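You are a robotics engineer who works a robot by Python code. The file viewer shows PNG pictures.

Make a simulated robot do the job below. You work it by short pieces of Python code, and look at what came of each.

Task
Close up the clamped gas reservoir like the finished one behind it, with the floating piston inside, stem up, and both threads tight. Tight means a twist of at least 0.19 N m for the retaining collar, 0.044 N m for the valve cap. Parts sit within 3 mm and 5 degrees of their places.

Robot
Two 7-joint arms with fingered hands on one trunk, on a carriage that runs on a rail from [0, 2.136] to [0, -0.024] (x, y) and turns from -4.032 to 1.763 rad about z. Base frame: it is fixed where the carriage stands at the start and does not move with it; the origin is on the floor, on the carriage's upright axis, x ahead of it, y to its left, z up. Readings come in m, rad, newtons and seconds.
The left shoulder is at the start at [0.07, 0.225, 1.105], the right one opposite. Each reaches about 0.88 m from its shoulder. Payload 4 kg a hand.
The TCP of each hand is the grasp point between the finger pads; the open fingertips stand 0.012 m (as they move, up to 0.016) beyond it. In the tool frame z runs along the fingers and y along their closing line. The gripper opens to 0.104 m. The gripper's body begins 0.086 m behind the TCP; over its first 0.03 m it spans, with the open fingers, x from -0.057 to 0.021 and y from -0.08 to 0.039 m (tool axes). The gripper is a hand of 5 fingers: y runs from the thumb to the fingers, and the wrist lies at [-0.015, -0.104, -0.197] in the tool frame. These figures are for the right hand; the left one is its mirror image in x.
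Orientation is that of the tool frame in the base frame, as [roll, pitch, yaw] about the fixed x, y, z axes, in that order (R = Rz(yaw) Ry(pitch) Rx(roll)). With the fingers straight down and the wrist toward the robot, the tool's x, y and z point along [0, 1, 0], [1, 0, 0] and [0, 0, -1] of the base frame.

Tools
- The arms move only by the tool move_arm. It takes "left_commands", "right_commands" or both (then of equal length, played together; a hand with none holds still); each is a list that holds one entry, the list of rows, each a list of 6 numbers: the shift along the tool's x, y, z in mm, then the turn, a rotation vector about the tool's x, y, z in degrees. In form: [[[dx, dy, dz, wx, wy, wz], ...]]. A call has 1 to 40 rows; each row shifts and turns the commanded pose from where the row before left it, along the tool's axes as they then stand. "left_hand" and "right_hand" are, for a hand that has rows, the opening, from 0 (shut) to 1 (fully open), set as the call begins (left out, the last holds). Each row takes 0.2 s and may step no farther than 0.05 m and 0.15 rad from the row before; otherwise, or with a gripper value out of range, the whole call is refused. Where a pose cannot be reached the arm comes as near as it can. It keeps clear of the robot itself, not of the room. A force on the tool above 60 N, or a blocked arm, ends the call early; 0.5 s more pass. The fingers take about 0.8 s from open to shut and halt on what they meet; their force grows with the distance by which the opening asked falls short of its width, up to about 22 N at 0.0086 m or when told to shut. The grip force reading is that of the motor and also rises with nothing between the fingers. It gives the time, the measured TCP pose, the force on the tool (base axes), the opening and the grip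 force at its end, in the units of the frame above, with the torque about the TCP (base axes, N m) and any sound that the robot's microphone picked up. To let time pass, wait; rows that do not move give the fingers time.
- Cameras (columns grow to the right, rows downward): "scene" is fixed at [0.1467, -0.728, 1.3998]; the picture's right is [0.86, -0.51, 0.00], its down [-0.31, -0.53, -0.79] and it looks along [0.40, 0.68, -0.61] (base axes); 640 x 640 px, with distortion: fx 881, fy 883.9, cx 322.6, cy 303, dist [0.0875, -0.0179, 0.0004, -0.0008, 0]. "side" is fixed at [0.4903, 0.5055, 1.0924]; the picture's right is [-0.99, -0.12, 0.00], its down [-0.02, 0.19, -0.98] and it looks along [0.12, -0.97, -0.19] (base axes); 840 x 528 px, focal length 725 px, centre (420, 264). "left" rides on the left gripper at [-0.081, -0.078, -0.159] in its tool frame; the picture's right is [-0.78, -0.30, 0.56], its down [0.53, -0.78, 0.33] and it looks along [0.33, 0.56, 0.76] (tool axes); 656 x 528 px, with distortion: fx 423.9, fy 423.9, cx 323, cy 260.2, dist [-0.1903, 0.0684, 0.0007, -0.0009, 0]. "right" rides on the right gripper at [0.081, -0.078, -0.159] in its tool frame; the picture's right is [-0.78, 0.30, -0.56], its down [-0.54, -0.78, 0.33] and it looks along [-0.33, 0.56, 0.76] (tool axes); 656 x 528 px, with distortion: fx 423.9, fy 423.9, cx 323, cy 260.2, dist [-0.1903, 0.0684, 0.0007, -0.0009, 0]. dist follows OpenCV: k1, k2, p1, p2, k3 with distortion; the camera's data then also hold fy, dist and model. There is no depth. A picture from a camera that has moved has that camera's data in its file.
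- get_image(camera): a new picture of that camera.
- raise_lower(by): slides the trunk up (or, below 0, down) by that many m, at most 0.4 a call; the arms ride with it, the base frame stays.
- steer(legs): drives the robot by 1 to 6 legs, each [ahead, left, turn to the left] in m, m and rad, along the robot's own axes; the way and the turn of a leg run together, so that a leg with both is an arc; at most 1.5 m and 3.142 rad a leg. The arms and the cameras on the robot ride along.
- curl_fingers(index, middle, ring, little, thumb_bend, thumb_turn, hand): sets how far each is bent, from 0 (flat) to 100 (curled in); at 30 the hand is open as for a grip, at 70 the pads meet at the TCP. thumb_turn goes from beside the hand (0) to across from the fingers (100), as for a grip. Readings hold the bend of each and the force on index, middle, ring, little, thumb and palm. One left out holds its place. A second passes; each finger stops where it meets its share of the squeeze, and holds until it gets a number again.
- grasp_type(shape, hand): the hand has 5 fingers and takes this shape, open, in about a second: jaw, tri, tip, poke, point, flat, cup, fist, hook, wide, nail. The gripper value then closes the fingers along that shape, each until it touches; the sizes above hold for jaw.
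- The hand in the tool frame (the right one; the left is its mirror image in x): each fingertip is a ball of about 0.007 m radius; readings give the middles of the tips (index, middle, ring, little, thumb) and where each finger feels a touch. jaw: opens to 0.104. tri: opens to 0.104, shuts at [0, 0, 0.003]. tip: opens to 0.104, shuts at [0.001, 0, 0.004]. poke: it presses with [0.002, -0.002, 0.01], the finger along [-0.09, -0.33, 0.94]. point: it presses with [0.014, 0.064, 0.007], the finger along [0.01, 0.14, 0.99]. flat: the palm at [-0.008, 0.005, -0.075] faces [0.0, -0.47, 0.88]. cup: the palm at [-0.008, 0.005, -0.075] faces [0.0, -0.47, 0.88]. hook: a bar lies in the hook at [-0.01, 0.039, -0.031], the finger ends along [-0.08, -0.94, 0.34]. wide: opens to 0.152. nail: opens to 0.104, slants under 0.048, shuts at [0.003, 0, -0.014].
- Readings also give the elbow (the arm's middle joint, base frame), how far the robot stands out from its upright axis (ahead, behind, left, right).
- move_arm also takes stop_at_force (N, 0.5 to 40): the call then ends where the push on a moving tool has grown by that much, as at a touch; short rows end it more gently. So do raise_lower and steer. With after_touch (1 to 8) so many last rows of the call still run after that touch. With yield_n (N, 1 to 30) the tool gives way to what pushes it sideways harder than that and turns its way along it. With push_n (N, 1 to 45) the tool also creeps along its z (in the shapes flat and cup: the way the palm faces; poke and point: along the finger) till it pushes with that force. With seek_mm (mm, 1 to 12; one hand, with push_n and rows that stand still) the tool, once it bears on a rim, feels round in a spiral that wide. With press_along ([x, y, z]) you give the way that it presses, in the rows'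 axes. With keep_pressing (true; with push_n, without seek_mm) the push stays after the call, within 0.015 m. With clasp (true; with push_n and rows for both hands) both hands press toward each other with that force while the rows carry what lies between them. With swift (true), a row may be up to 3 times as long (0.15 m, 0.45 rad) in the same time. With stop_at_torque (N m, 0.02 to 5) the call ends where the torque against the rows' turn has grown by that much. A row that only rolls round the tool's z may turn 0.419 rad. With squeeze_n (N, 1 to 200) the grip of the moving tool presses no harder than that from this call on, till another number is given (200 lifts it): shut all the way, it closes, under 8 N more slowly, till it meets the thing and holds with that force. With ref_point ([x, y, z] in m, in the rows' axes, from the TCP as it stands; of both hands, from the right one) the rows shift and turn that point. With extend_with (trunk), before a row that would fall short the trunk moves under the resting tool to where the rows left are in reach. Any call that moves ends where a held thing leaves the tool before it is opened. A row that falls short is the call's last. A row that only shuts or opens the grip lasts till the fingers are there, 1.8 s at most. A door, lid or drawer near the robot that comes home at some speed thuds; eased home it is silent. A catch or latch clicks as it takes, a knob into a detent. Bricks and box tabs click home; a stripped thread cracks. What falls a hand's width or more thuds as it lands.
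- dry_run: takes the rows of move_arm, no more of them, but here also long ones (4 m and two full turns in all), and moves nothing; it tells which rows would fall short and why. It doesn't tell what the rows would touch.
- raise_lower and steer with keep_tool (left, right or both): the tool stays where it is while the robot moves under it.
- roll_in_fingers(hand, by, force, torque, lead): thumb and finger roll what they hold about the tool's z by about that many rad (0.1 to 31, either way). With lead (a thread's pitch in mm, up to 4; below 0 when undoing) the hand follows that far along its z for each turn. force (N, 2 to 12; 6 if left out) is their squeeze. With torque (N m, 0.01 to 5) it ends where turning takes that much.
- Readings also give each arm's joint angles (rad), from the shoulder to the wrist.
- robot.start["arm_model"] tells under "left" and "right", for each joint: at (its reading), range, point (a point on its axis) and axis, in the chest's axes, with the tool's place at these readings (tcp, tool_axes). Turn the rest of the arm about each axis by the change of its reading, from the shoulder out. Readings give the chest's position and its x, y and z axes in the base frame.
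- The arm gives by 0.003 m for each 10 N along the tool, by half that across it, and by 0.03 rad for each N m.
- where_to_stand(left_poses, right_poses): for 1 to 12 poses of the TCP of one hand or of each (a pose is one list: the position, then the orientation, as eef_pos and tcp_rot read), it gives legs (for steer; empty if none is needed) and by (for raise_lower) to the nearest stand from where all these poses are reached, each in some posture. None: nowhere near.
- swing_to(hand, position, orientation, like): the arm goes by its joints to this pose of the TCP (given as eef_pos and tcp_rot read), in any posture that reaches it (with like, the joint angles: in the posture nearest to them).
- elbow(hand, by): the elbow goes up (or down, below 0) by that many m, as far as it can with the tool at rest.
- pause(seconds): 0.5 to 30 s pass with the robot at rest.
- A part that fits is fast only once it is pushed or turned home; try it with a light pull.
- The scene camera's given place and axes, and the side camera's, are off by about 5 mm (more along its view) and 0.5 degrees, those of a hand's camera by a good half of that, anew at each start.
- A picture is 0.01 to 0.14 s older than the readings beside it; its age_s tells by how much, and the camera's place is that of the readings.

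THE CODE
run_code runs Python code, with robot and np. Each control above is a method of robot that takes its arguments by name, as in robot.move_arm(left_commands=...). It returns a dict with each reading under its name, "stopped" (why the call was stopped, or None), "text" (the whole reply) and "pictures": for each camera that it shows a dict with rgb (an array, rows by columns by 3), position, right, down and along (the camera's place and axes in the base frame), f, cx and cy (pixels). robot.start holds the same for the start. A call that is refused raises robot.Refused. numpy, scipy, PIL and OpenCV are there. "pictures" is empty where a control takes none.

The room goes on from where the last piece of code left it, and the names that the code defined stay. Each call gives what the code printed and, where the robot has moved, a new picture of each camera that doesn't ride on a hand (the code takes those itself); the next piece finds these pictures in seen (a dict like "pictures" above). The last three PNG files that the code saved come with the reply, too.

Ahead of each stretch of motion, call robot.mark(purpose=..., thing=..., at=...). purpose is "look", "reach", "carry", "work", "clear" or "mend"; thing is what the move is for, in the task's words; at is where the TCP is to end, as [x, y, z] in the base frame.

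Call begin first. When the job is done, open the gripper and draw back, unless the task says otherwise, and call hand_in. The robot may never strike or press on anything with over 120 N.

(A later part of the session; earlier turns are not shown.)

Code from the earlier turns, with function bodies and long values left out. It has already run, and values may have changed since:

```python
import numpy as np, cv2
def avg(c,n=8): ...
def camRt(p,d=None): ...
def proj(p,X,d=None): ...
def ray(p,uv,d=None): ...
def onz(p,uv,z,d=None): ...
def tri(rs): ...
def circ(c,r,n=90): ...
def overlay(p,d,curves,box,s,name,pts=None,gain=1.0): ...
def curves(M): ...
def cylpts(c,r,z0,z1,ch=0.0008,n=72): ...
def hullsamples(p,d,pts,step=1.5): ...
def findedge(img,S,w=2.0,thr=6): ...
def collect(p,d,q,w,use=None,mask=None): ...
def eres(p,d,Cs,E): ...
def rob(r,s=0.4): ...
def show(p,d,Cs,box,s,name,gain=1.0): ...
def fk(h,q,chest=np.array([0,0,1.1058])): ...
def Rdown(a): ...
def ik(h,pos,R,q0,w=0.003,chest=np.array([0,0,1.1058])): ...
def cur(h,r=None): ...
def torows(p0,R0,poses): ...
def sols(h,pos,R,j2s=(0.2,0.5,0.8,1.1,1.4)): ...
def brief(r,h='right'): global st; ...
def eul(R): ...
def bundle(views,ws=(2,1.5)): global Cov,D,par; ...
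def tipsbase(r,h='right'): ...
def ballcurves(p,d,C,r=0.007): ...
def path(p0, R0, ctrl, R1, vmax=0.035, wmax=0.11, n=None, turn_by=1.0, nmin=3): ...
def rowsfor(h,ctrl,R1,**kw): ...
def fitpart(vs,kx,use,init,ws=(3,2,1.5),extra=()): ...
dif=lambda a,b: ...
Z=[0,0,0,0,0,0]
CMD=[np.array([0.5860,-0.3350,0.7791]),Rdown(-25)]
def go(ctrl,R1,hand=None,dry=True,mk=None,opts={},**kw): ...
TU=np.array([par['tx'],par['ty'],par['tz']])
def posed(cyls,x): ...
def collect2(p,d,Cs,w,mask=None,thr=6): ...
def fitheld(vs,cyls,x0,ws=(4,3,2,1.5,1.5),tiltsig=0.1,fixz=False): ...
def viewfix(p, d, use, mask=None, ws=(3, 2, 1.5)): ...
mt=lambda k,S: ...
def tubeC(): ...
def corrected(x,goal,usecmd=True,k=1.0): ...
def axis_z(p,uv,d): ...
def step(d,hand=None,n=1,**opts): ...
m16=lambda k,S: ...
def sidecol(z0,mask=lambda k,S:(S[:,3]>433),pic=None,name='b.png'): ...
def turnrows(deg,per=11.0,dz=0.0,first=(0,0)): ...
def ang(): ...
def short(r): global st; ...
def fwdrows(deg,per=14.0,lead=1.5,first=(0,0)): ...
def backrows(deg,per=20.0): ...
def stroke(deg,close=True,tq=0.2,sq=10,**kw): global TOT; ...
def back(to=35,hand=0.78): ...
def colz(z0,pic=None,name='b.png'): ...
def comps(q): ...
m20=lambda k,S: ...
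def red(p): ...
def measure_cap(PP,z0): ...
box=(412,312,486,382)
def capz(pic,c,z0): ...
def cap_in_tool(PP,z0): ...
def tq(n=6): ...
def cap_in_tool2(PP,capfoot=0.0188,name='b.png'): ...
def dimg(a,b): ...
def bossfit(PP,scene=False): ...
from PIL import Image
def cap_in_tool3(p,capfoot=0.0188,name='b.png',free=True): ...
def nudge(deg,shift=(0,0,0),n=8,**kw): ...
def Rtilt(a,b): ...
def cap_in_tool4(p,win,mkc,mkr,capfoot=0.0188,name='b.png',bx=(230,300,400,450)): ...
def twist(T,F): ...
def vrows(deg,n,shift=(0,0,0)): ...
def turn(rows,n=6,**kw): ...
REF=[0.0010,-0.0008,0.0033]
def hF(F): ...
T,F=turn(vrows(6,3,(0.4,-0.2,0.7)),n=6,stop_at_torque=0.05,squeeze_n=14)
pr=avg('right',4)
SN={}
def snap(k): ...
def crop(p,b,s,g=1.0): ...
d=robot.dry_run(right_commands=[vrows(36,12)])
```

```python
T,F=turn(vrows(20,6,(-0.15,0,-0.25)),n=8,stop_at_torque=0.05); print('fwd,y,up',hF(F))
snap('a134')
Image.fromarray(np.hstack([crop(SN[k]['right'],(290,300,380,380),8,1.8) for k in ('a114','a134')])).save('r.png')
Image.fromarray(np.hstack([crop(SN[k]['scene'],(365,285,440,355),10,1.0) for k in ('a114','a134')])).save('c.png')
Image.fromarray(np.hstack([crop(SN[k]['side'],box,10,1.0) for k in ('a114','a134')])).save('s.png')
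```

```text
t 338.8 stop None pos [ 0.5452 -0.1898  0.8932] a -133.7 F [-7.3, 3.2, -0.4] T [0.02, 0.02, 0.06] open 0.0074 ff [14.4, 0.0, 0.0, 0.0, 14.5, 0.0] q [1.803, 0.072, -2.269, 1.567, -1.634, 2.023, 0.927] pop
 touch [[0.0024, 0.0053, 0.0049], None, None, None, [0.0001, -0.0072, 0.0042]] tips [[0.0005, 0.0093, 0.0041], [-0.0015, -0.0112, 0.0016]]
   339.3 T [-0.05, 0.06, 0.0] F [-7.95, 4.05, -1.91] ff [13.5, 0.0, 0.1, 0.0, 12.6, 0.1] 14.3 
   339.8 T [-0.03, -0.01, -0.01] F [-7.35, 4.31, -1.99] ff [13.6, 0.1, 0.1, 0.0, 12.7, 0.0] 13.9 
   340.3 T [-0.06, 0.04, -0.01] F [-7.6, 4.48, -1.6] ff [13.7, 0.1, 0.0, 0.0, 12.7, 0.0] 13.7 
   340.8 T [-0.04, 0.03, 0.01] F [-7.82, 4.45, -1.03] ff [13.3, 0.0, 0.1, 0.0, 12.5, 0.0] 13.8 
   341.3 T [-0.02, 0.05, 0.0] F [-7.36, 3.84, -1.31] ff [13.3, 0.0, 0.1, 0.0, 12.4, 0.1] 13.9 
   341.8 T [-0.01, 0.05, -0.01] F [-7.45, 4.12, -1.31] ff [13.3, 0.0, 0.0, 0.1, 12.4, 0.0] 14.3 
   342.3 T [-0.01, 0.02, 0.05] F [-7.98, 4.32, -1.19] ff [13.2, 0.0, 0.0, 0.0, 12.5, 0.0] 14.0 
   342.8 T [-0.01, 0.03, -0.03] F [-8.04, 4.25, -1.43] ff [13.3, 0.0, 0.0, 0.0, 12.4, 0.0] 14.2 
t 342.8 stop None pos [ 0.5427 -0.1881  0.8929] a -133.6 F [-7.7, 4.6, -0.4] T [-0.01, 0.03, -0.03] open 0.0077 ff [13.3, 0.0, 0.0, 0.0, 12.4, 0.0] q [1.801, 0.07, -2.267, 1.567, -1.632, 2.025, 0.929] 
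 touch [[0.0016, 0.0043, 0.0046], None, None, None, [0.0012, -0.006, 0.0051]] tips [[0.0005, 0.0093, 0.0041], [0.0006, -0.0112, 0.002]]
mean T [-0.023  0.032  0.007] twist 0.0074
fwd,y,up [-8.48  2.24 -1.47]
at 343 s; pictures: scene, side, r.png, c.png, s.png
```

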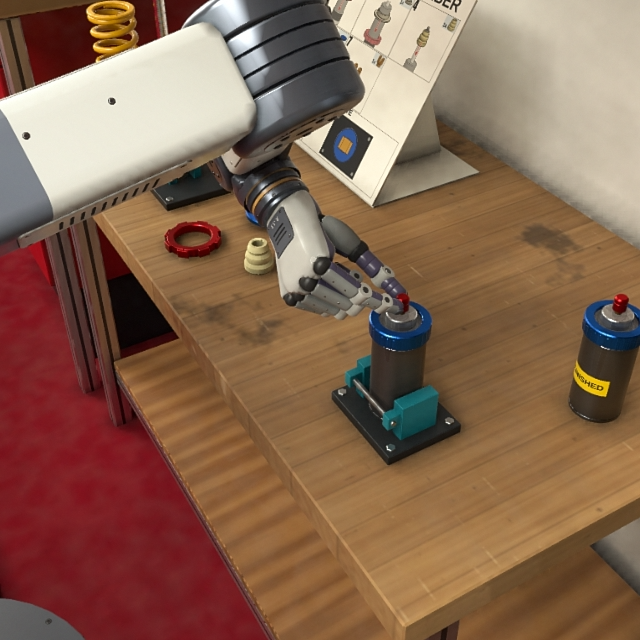

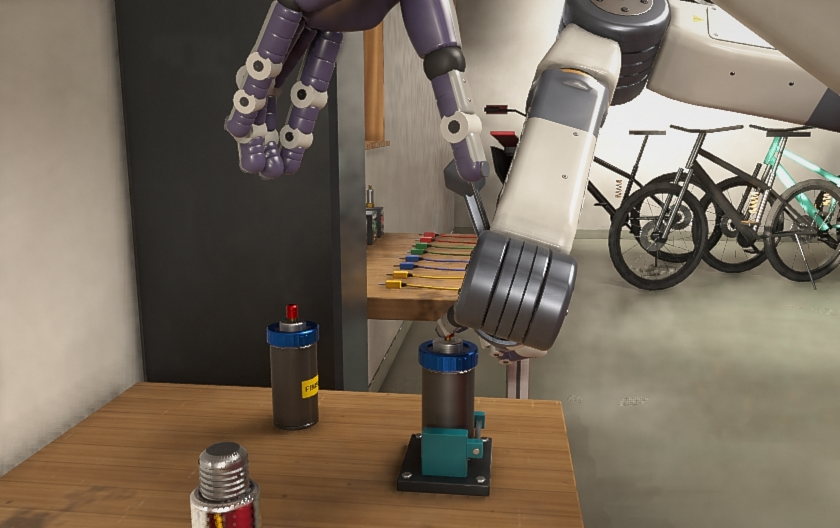

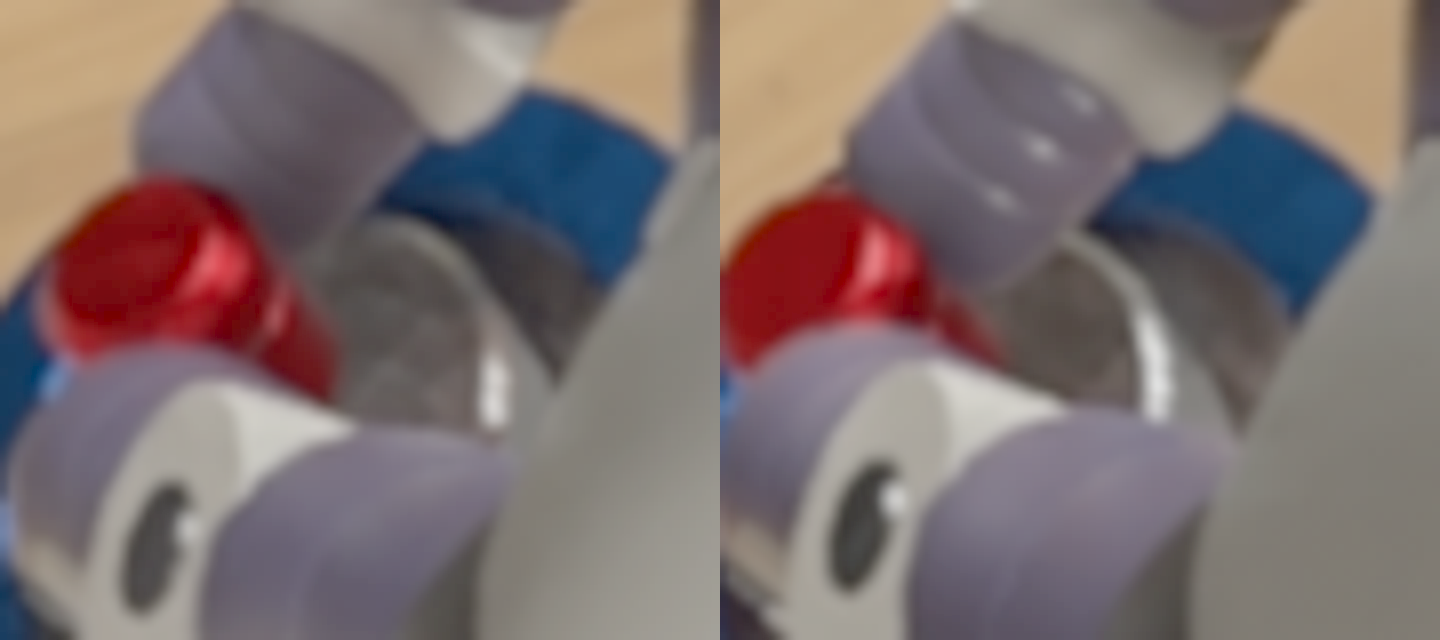

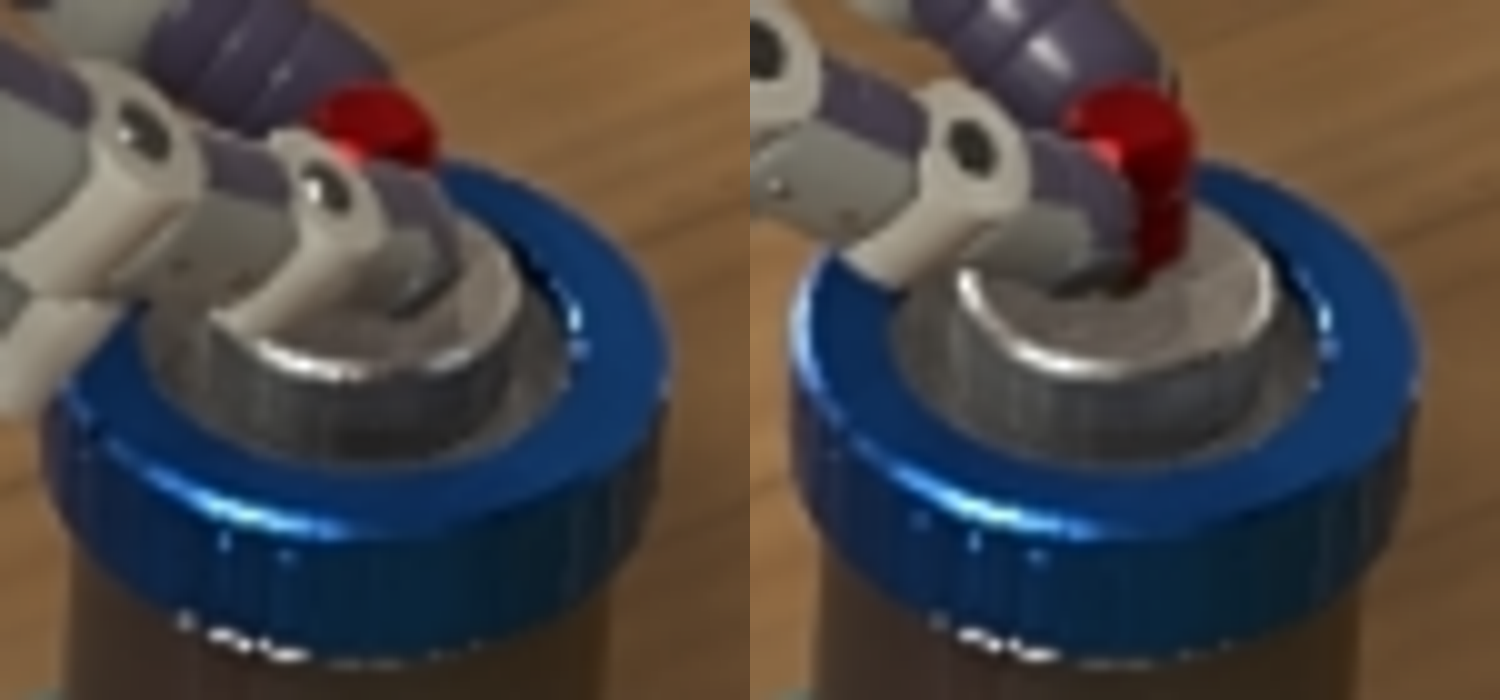

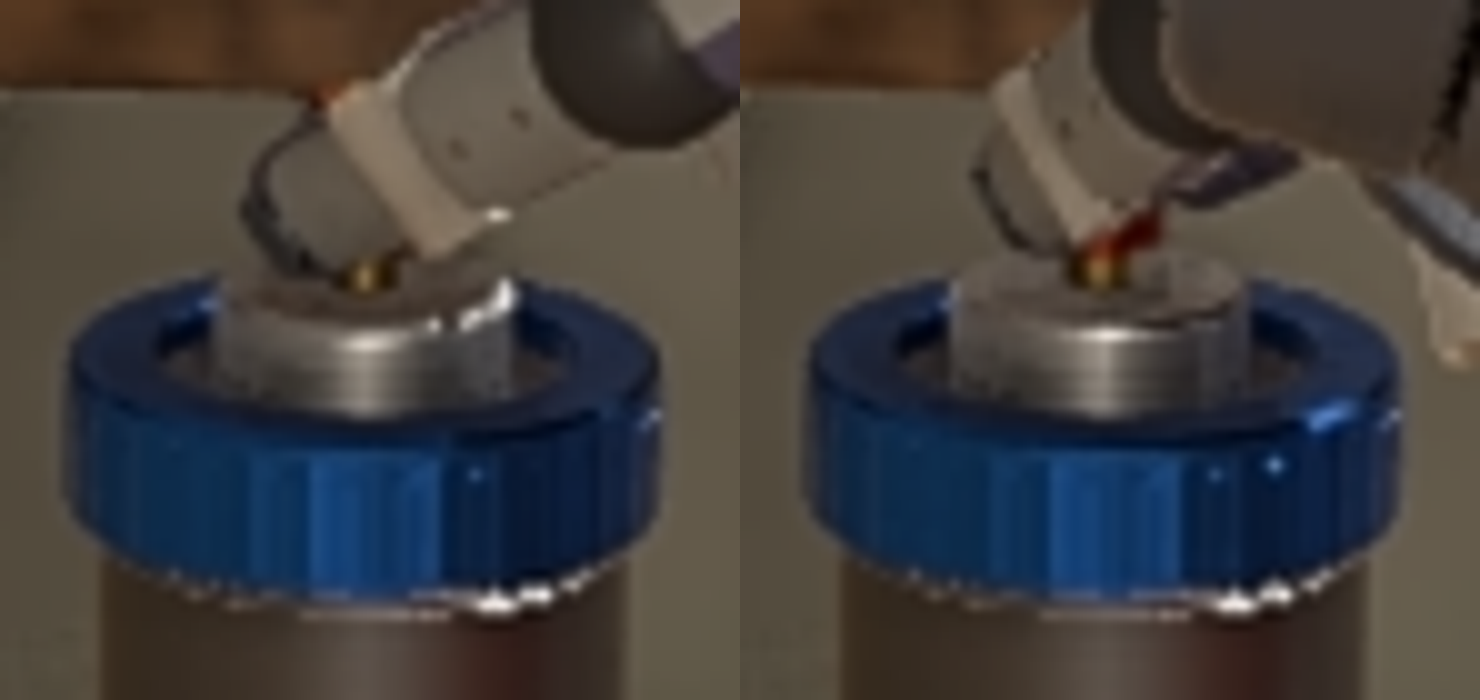

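```python
ax=cur('right')[1].T@[0,0,-1.]
w=np.array([2,4,6,7,7,7,7,5,3.]); 
rows=[Z,Z]+[[0,0,0,*(ax*-x).tolist()] for x in w]
d=robot.dry_run(right_commands=[rows]); print(d['text'][:200])
robot.mark(purpose='mend',thing='end cap',at=[0.545,-0.194,0.891])
r=robot.move_arm(right_commands=[rows],ref_point=REF,right_hand=0.24); brief(r); CMD[:]=cur('right')
snap('open1'); pr=SN['open1']['right']
c=cap_in_tool4(pr,(270,300,340,370),lambda k,S:((S[:,3]<300)&(S[:,4]<350)),lambda k,S:S[:,3]<1e9,bx=(230,270,400,420))
p,R=cur('right'); dn=R.T@[0,0,-6.1]; print(c+dn,'kin',(R.T@(TU+[0,0.0003,0.0328]-p))*1000+dn)
Image.fromarray(crop(SN['open1']['side'],(410,290,510,380),10)).save('s.png')
```

```text
every row is in reach
right fingertips at the last pose, as now bent (base frame): [[0.552, -0.2, 0.891], [0.493, -0.193, 0.915], [0.478, -0.191, 0.902], [0.468, -0.191, 0.895], [0.549, -0.18, 0.892]]
t 347.1 stopped None pos [ 0.5466 -0.194   0.8913] a -85.9 z [ 0.866  0.061 -0.497]
 F [0.2, -0.3, -0.5] T [0.04, 0.0, 0.01] open 0.0251 grip 0.0 ff [0.0, 0.1, 0.1, 0.1, 0.0, 0.1]
 tips [[0.0, 0.0205, 0.0049], [-0.0095, -0.0035, -0.0476], [-0.0251, -0.007, -0.0563], [-0.0368, -0.0079, -0.0624], [0.0005, -0.0203, 0.0031]] bend [59.0, 93.0, 95.0, 96.0, 60.0, 100.0]
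 q [1.983, 0.281, -2.494, 2.178, -2.351, 1.703, 0.777] elb [0.3805, -0.3083, 1.2224] chest [-0.0014, -0.0008, 1.1035]
 extra {"right joints allow a turn about the tool's z of": [3.316, -0.524]}
[-0.1152 -1.2919 -1.7938] kin [ 0.9866 -0.4112  1.3821]
at 347 s; pictures: scene, side, b.png, s.png
```

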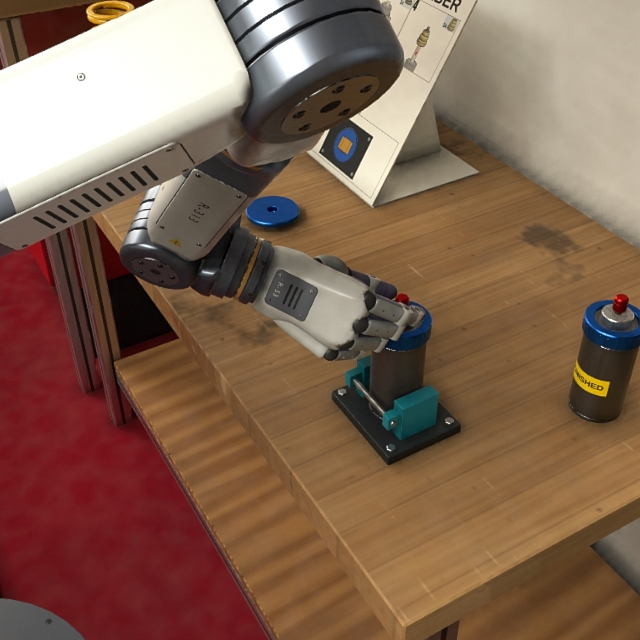

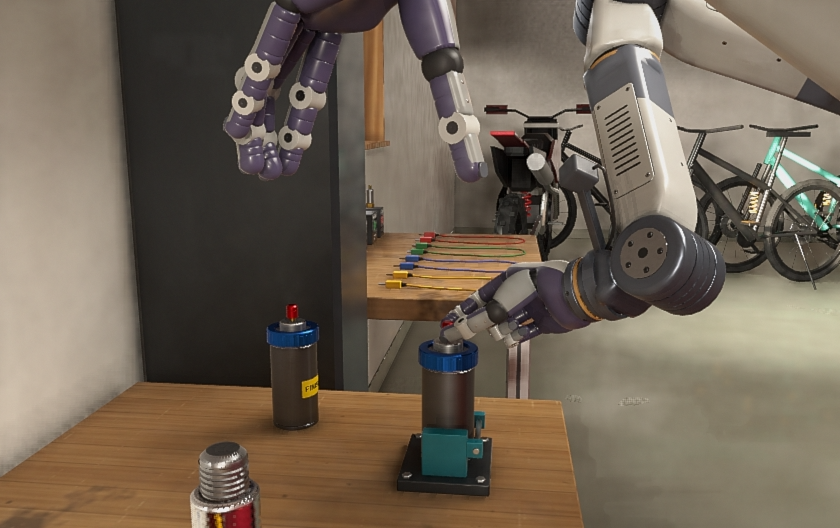

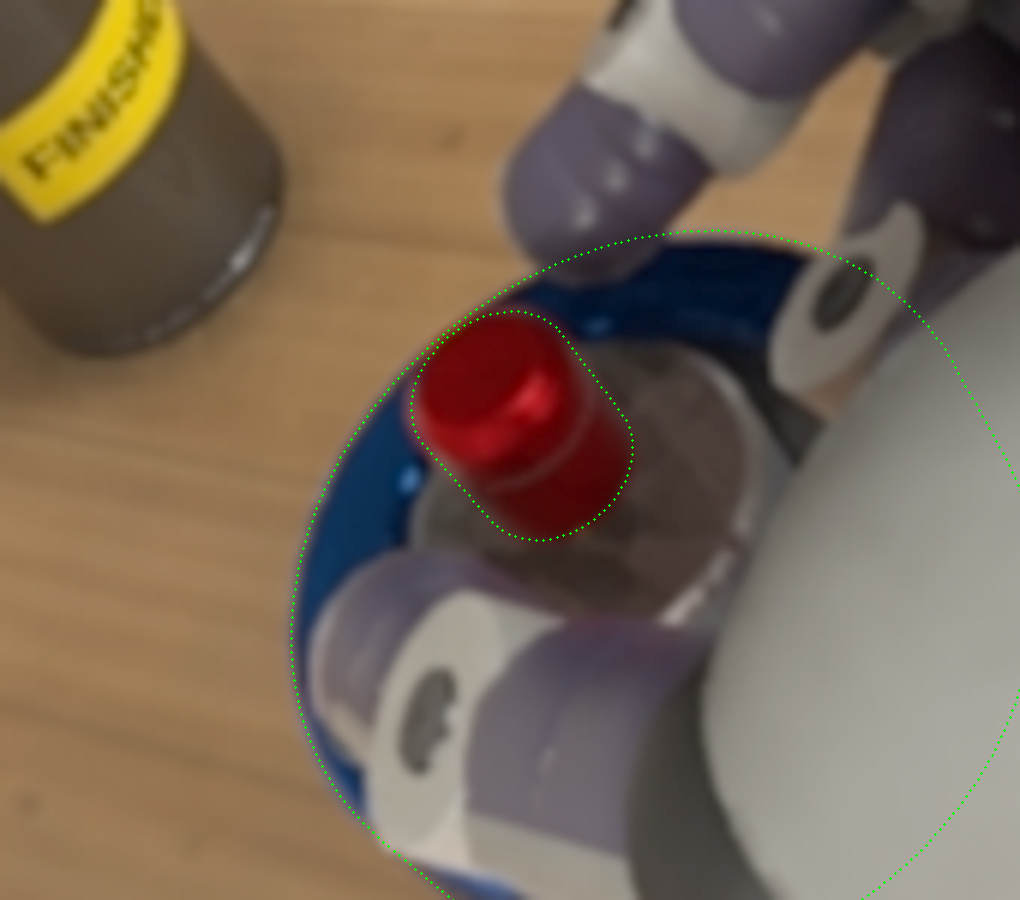

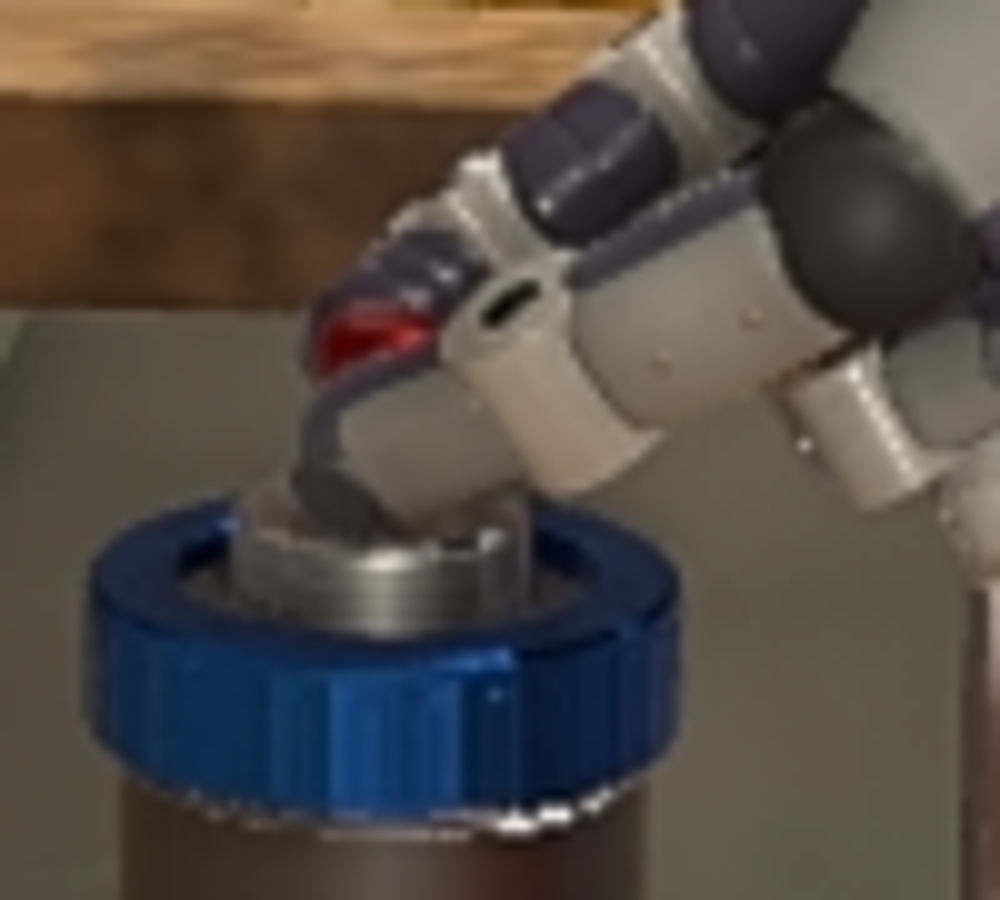

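```python
up=cur('right')[1].T@[0,0,1.]
def vm(mm,n=1): return [[*(up*mm/n).tolist(),0,0,0]]*n
def rep(r):
    short(r); print('   mean F fwd,y,up',hF(np.array(r['right_mean force'])) if 'right_mean force' in r else None,'touch',[r['right_touch'][i] for i in (0,4)] if 'right_touch' in r else None,'tips',[r['right_fingertips'][i] for i in (0,4)])
r=robot.move_arm(right_commands=[[[-0.25,0,-0.43,0,0,0]]+[Z]*9],right_hand=0,squeeze_n=6); rep(r)
snap('p0')
r=robot.move_arm(right_commands=[vm(3,2)+[Z]*4]); rep(r)
snap('p1')
Image.fromarray(np.hstack([crop(SN[k]['right'],(270,290,370,390),7,1.5) for k in ('p0','p1')])).save('r.png')
Image.fromarray(np.hstack([crop(SN[k]['side'],box,10,1.0) for k in ('p0','p1')])).save('s.png')
print([bossfit(SN[k]) for k in ('a114','a134','open1','p0','p1')])
```

```text
t 350.1 stop None pos [ 0.5465 -0.1943  0.8912] a -85.9 F [-0.6, -1.5, -0.4] T [0.01, 0.03, -0.02] open 0.0048 ff [7.5, 0.1, 0.1, 0.0, 5.8, 0.0] q [1.983, 0.281, -2.492, 2.178, -2.349, 1.703, 0.777] 
   mean F fwd,y,up [-0.17  1.59 -0.16] touch [[0.0015, 0.0048, 0.0044], [0.0006, -0.0079, 0.0031]] tips [[0.0007, 0.0096, 0.0049], [-0.0002, -0.0137, 0.0031]]
t 351.4 stop None pos [ 0.5472 -0.1943  0.8941] a -85.9 F [-0.2, -1.2, -4.4] T [0.0, 0.02, -0.02] open 0.0045 ff [6.3, 0.0, 0.0, 0.0, 5.5, 0.0] q [1.99, 0.284, -2.491, 2.183, -2.346, 1.703, 0.773] 
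   mean F fwd,y,up [ 0.12  0.82 -4.17] touch [[0.0006, 0.0052, 0.0048], [-0.0008, -0.0082, 0.0028]] tips [[0.0006, 0.0111, 0.005], [-0.0017, -0.014, 0.0025]]
[array([ 0.45,  0.  , 14.12]), array([ 0.74,  0.  , 14.31]), array([ 0.6 ,  0.  , 14.32]), array([ 0.33,  0.  , 14.28]), array([ 0.23,  0.  , 13.98])]
at 351 s; pictures: scene, side, r.png, s.png
```

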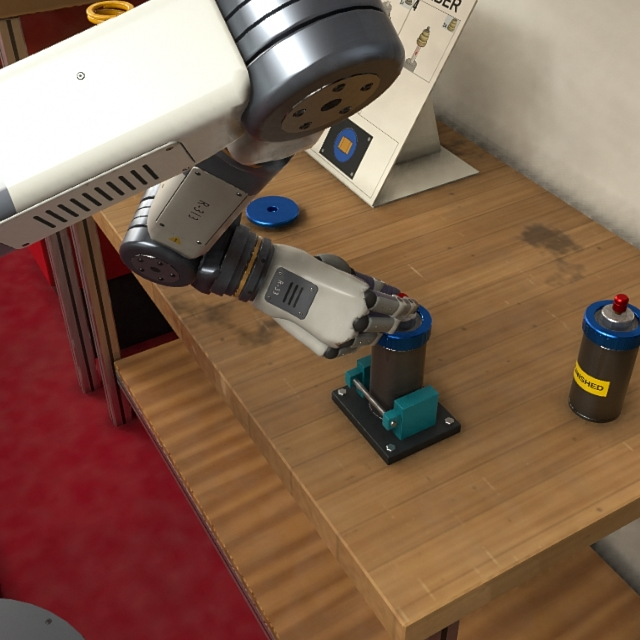

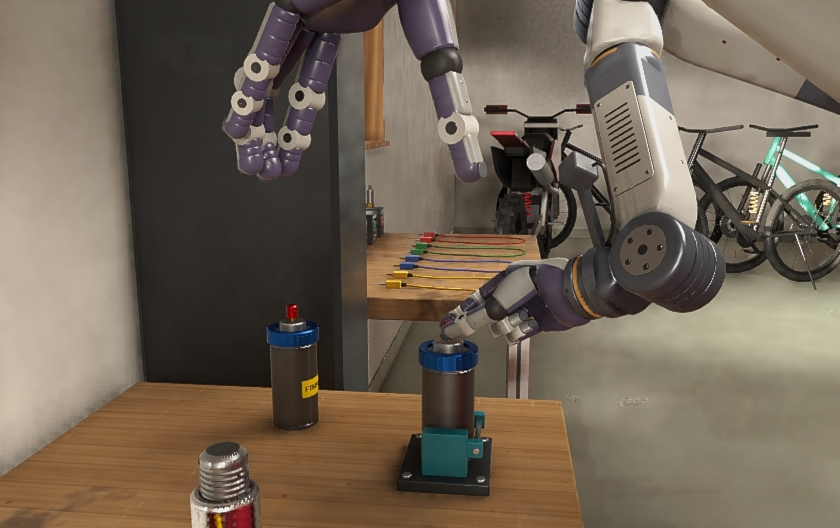

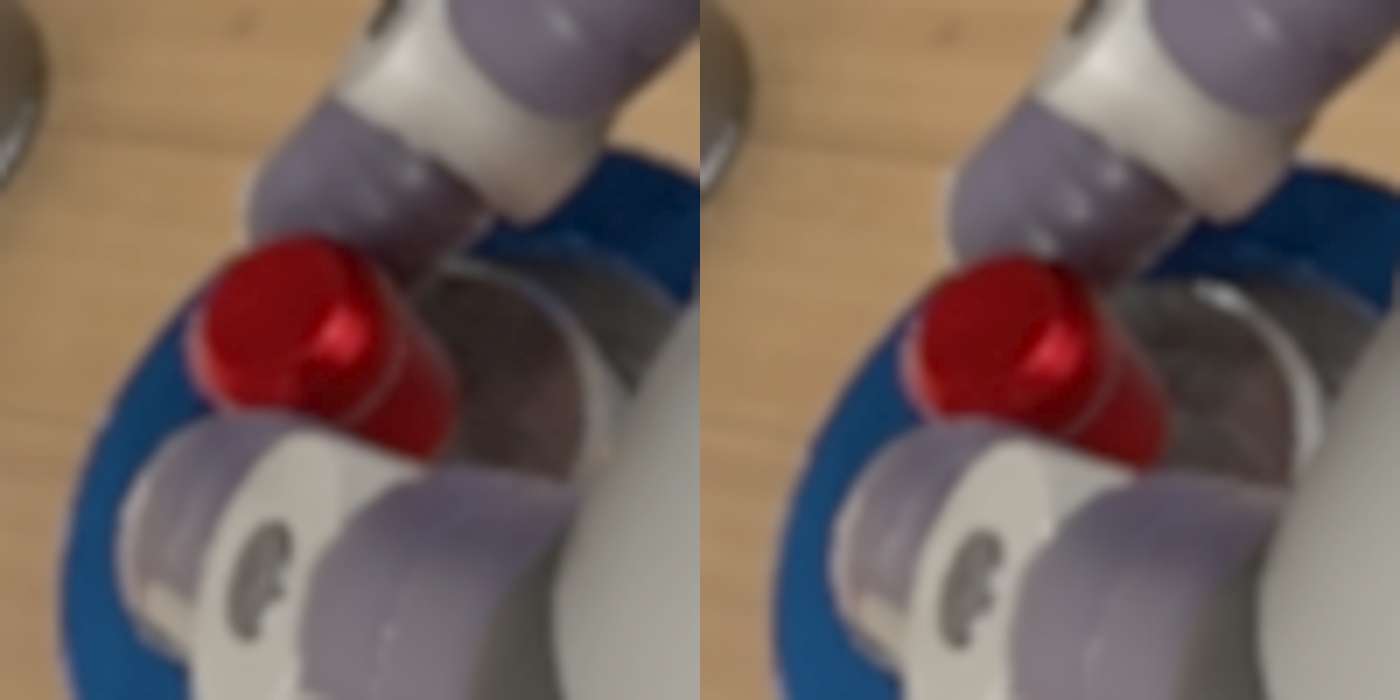

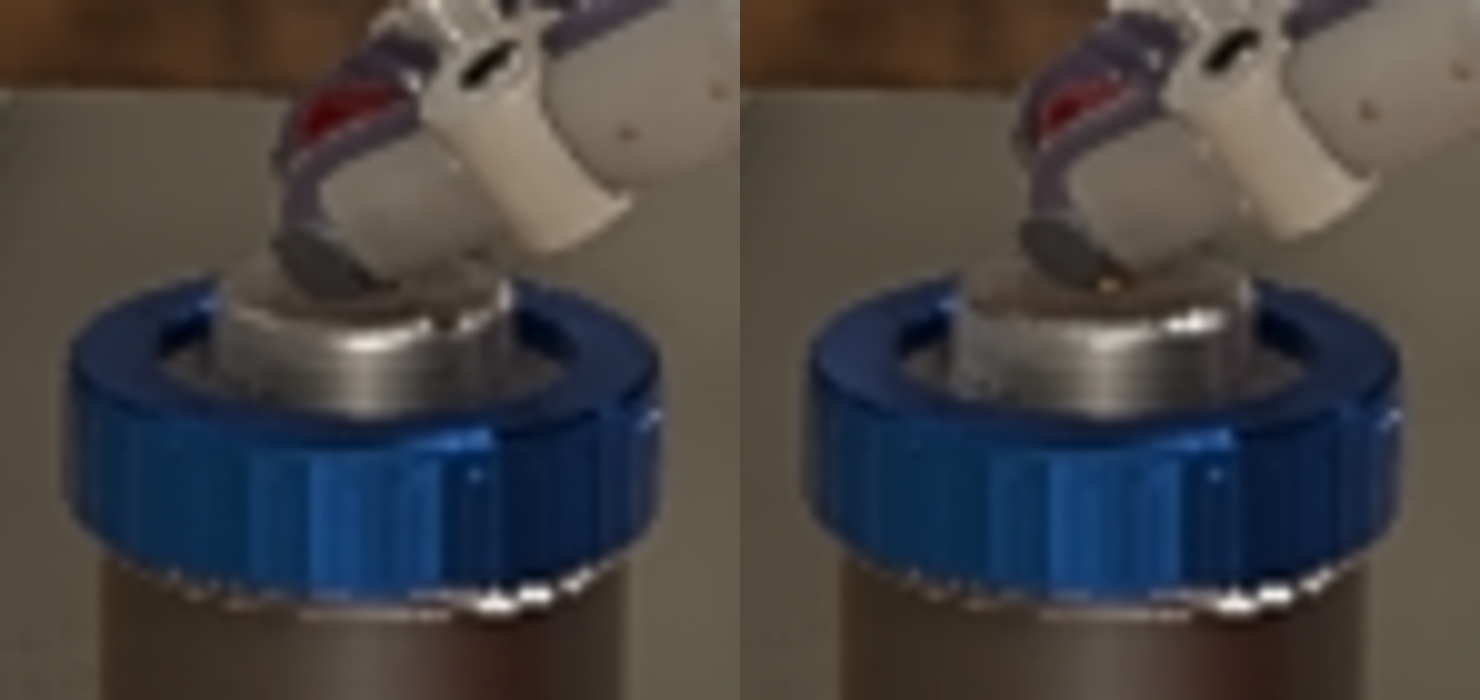

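```python
r=robot.move_arm(right_commands=[vm(1.5,1)+[Z]*5]); rep(r)
snap('p2')
Image.fromarray(np.hstack([crop(SN[k]['right'],(270,290,370,390),7,1.5) for k in ('p1','p2')])).save('r.png')
Image.fromarray(np.hstack([crop(SN[k]['side'],box,10,1.0) for k in ('p1','p2')])).save('s.png')
```

```text
t 352.9 stop None pos [ 0.547  -0.1947  0.8942] a -85.9 F [1.2, -0.5, -3.6] T [0.0, 0.05, -0.01] open 0.0056 ff [6.0, 0.0, 0.0, 0.0, 4.9, 0.0] q [1.993, 0.284, -2.487, 2.183, -2.342, 1.703, 0.771] 
   mean F fwd,y,up [ 0.6   0.66 -4.46] touch [[0.001, 0.0051, 0.004], [-0.0014, -0.0072, 0.0028]] tips [[0.0006, 0.0111, 0.005], [0.0002, -0.0135, 0.0034]]
at 353 s; pictures: scene, side, r.png, s.png
```

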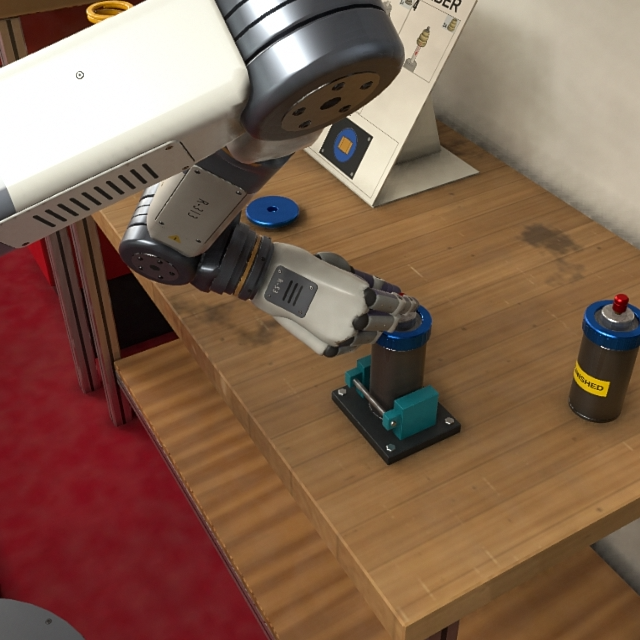

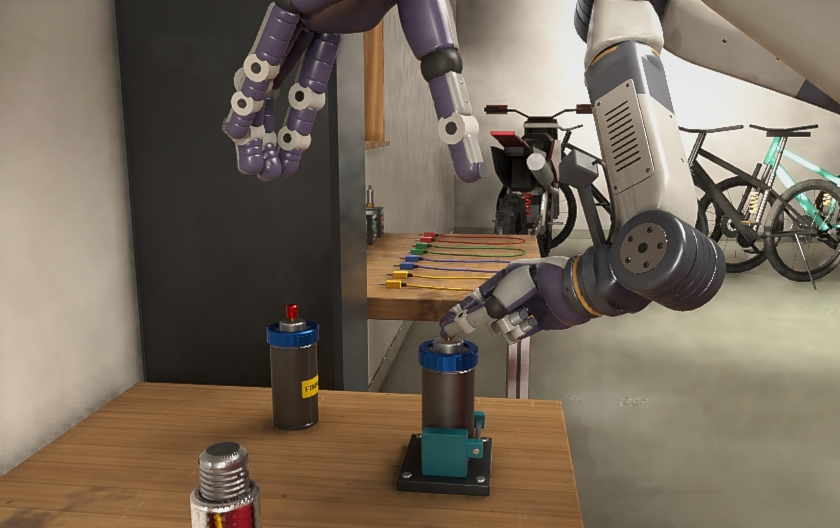

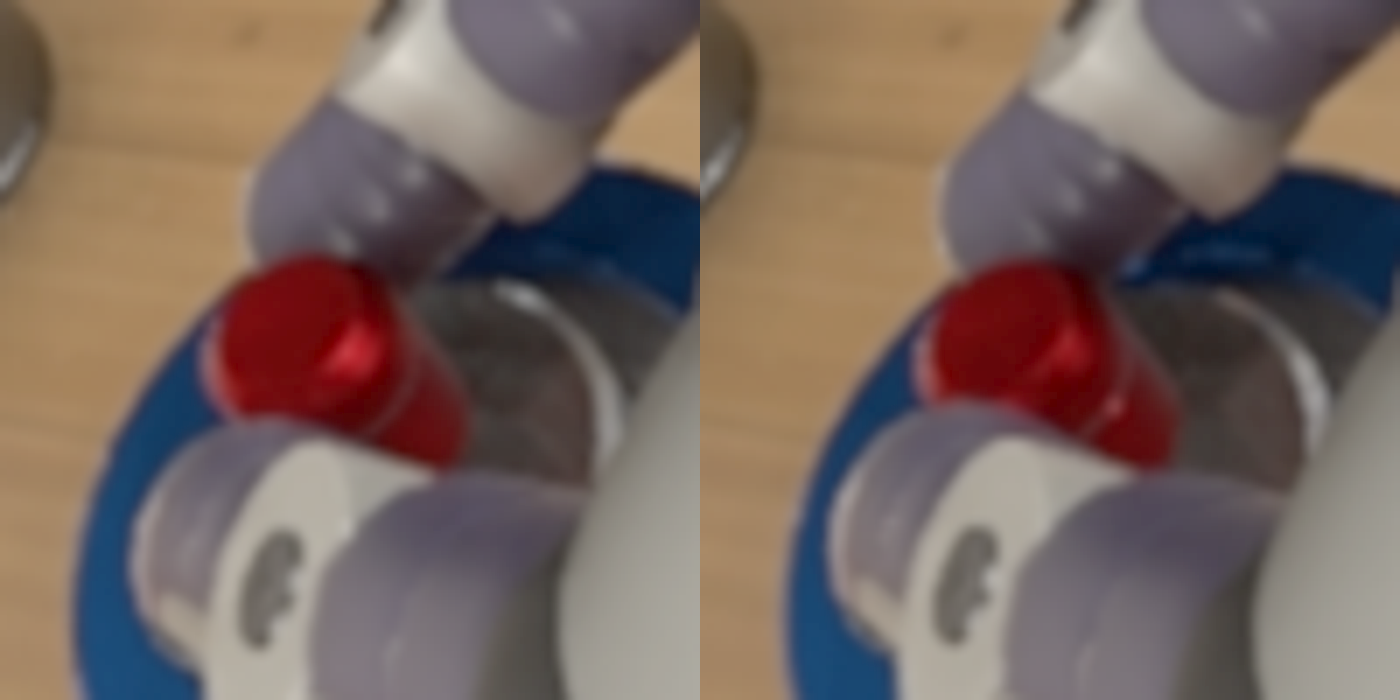

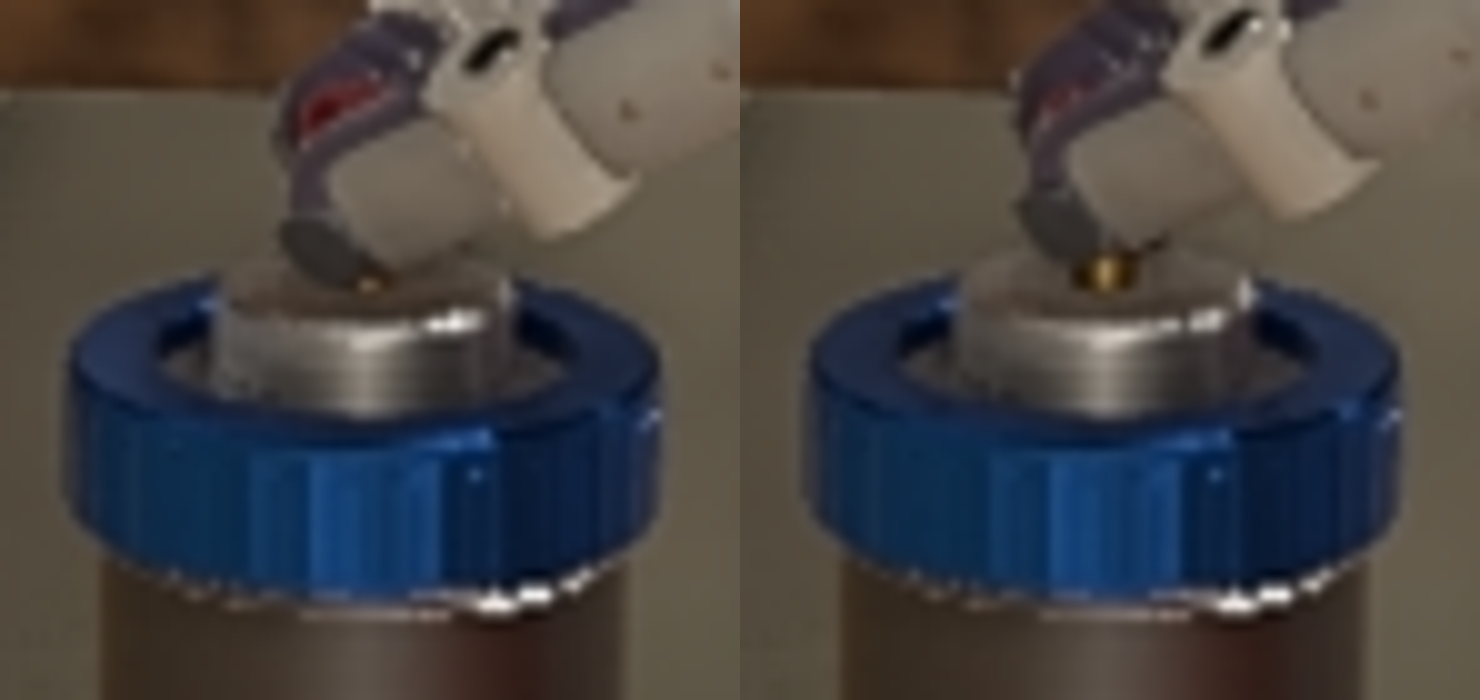

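```python
robot.mark(purpose='mend',thing='end cap',at=[0.5468,-0.1945,0.8915])
r=robot.move_arm(right_commands=[vm(-1.5,2)+[Z]*3+vm(-3,4)+[Z]*4],squeeze_n=16); rep(r)
snap('p3')
Image.fromarray(np.hstack([crop(SN[k]['right'],(270,290,370,390),7,1.5) for k in ('p2','p3')])).save('r.png')
Image.fromarray(np.hstack([crop(SN[k]['side'],box,10,1.0) for k in ('p2','p3')])).save('s.png')
```

```text
t 355.6 stop None pos [ 0.5475 -0.1952  0.892 ] a -85.8 F [1.2, -0.8, 4.4] T [-0.03, -0.04, 0.0] open 0.0046 ff [16.7, 0.0, 0.1, 0.0, 15.5, 0.0] q [1.984, 0.283, -2.492, 2.18, -2.353, 1.707, 0.777] 
   mean F fwd,y,up [0.85 1.01 4.37] touch [[0.0009, 0.0047, 0.0043], [0.0013, -0.008, 0.0014]] tips [[0.0006, 0.0084, 0.0045], [0.002, -0.0116, 0.0027]]
at 356 s; pictures: scene, side, r.png, s.png
```

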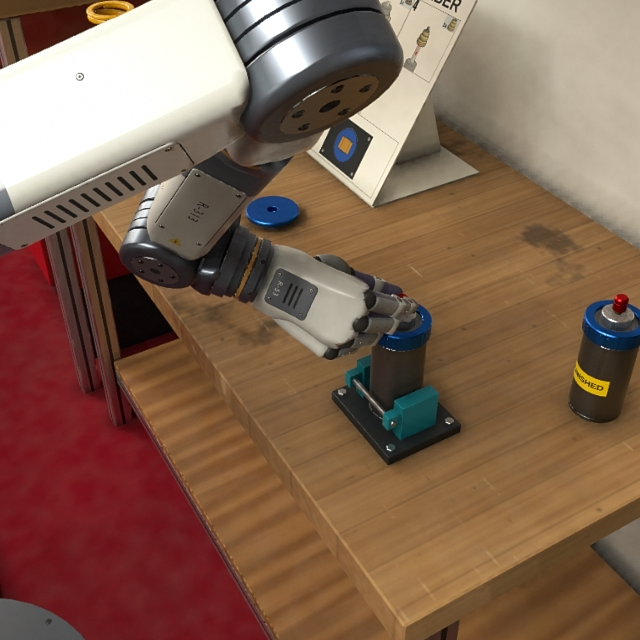

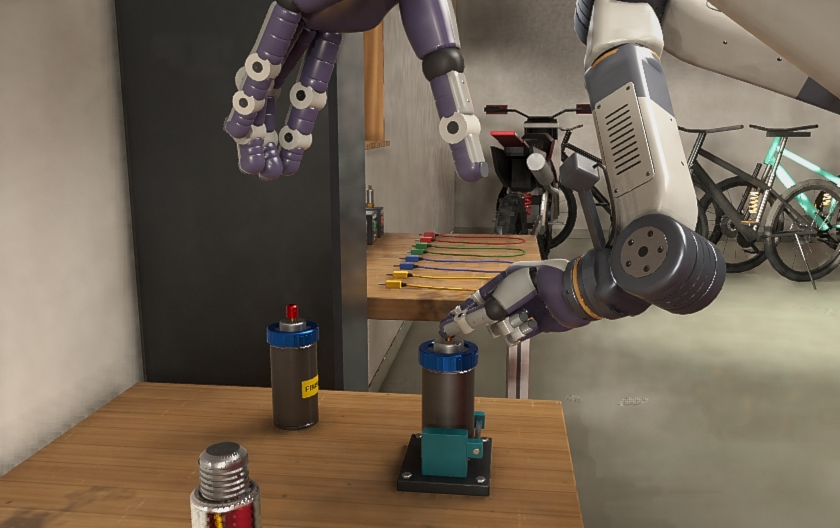

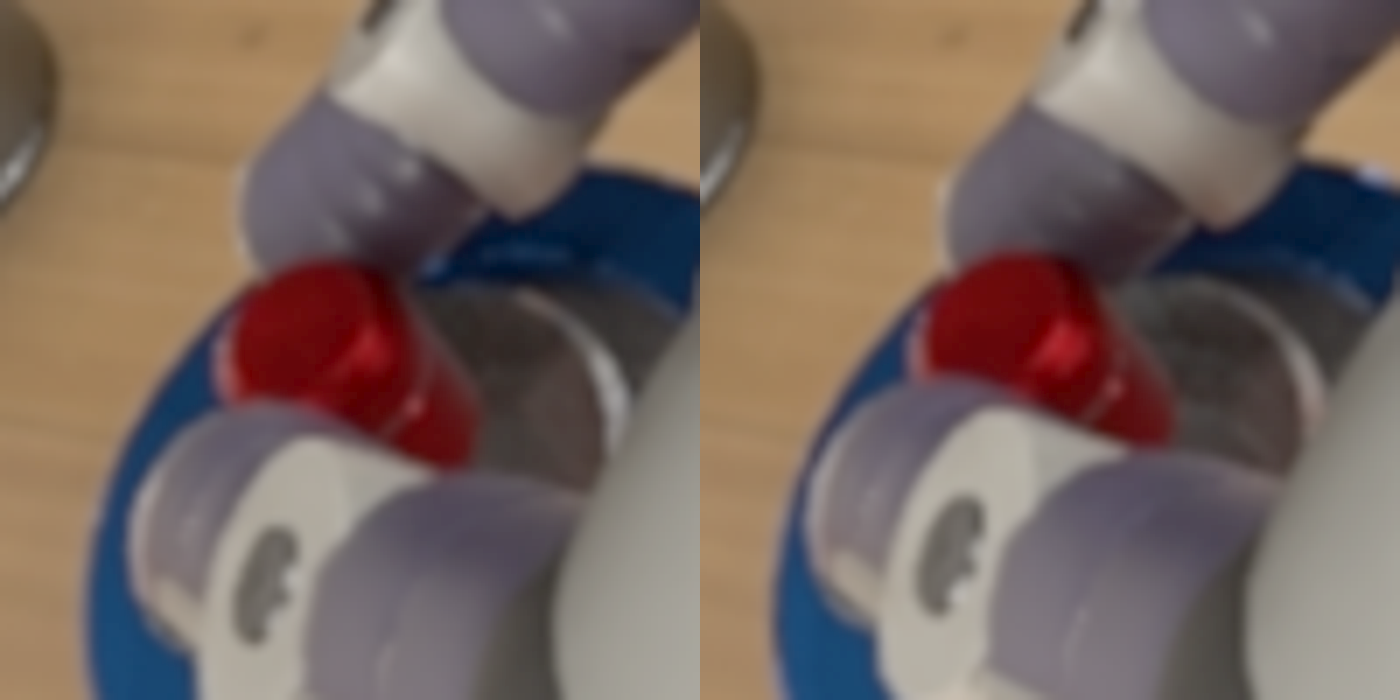

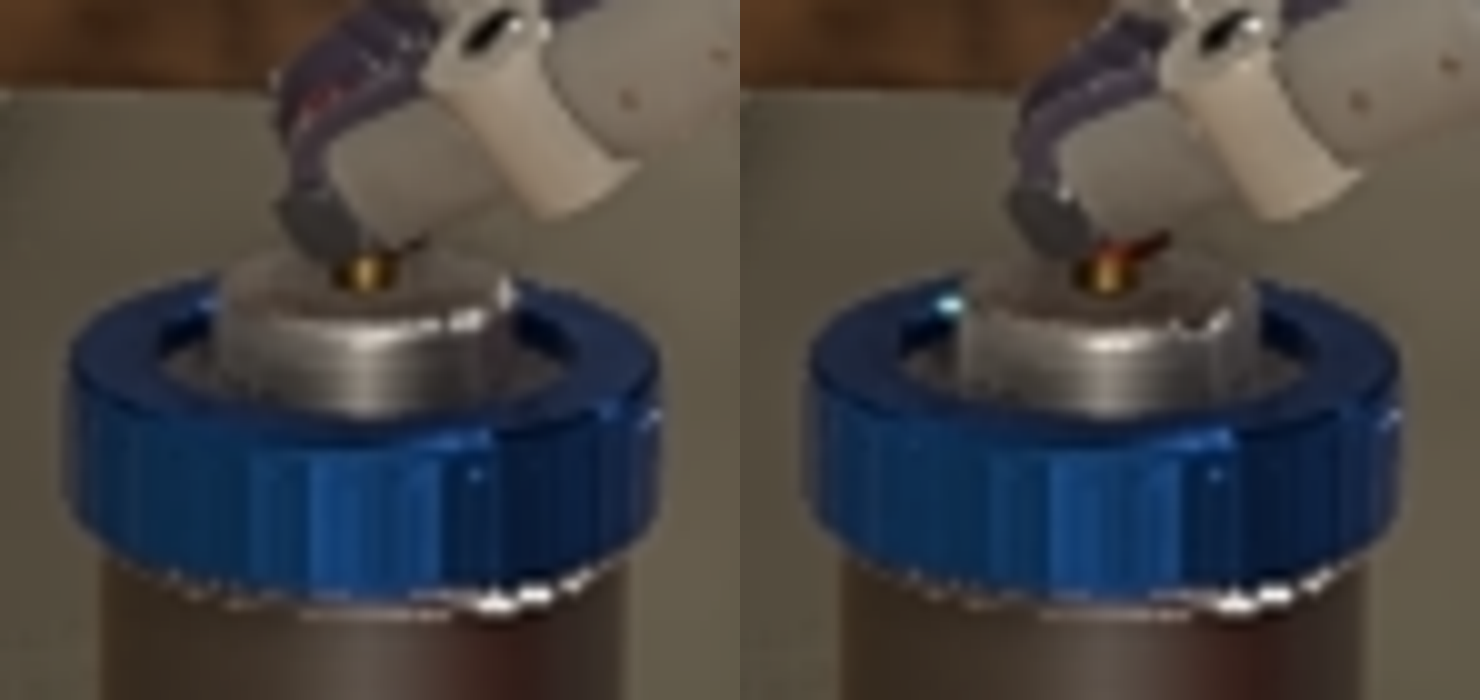

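```python
r=robot.move_arm(right_commands=[vm(-3.5,4)+[Z]*4]); rep(r)
snap('p4')
Image.fromarray(np.hstack([crop(SN[k]['right'],(270,290,370,390),7,1.5) for k in ('p3','p4')])).save('r.png')
Image.fromarray(np.hstack([crop(SN[k]['side'],box,10,1.0) for k in ('p3','p4')])).save('s.png')
```

```text
t 357.4 stop None pos [ 0.5477 -0.1944  0.8942] a -85.9 F [0.4, -1.5, 7.8] T [0.0, 0.0, 0.0] open 0.0043 ff [17.8, 0.1, 0.1, 0.0, 16.4, 0.0] q [1.981, 0.281, -2.492, 2.176, -2.354, 1.709, 0.78] 
   mean F fwd,y,up [0.25 0.92 7.24] touch [[0.001, 0.0065, 0.0034], [0.0006, -0.0075, 0.0029]] tips [[0.0006, 0.0084, 0.0045], [0.002, -0.0116, 0.0027]]
at 357 s; pictures: scene, side, r.png, s.png
```

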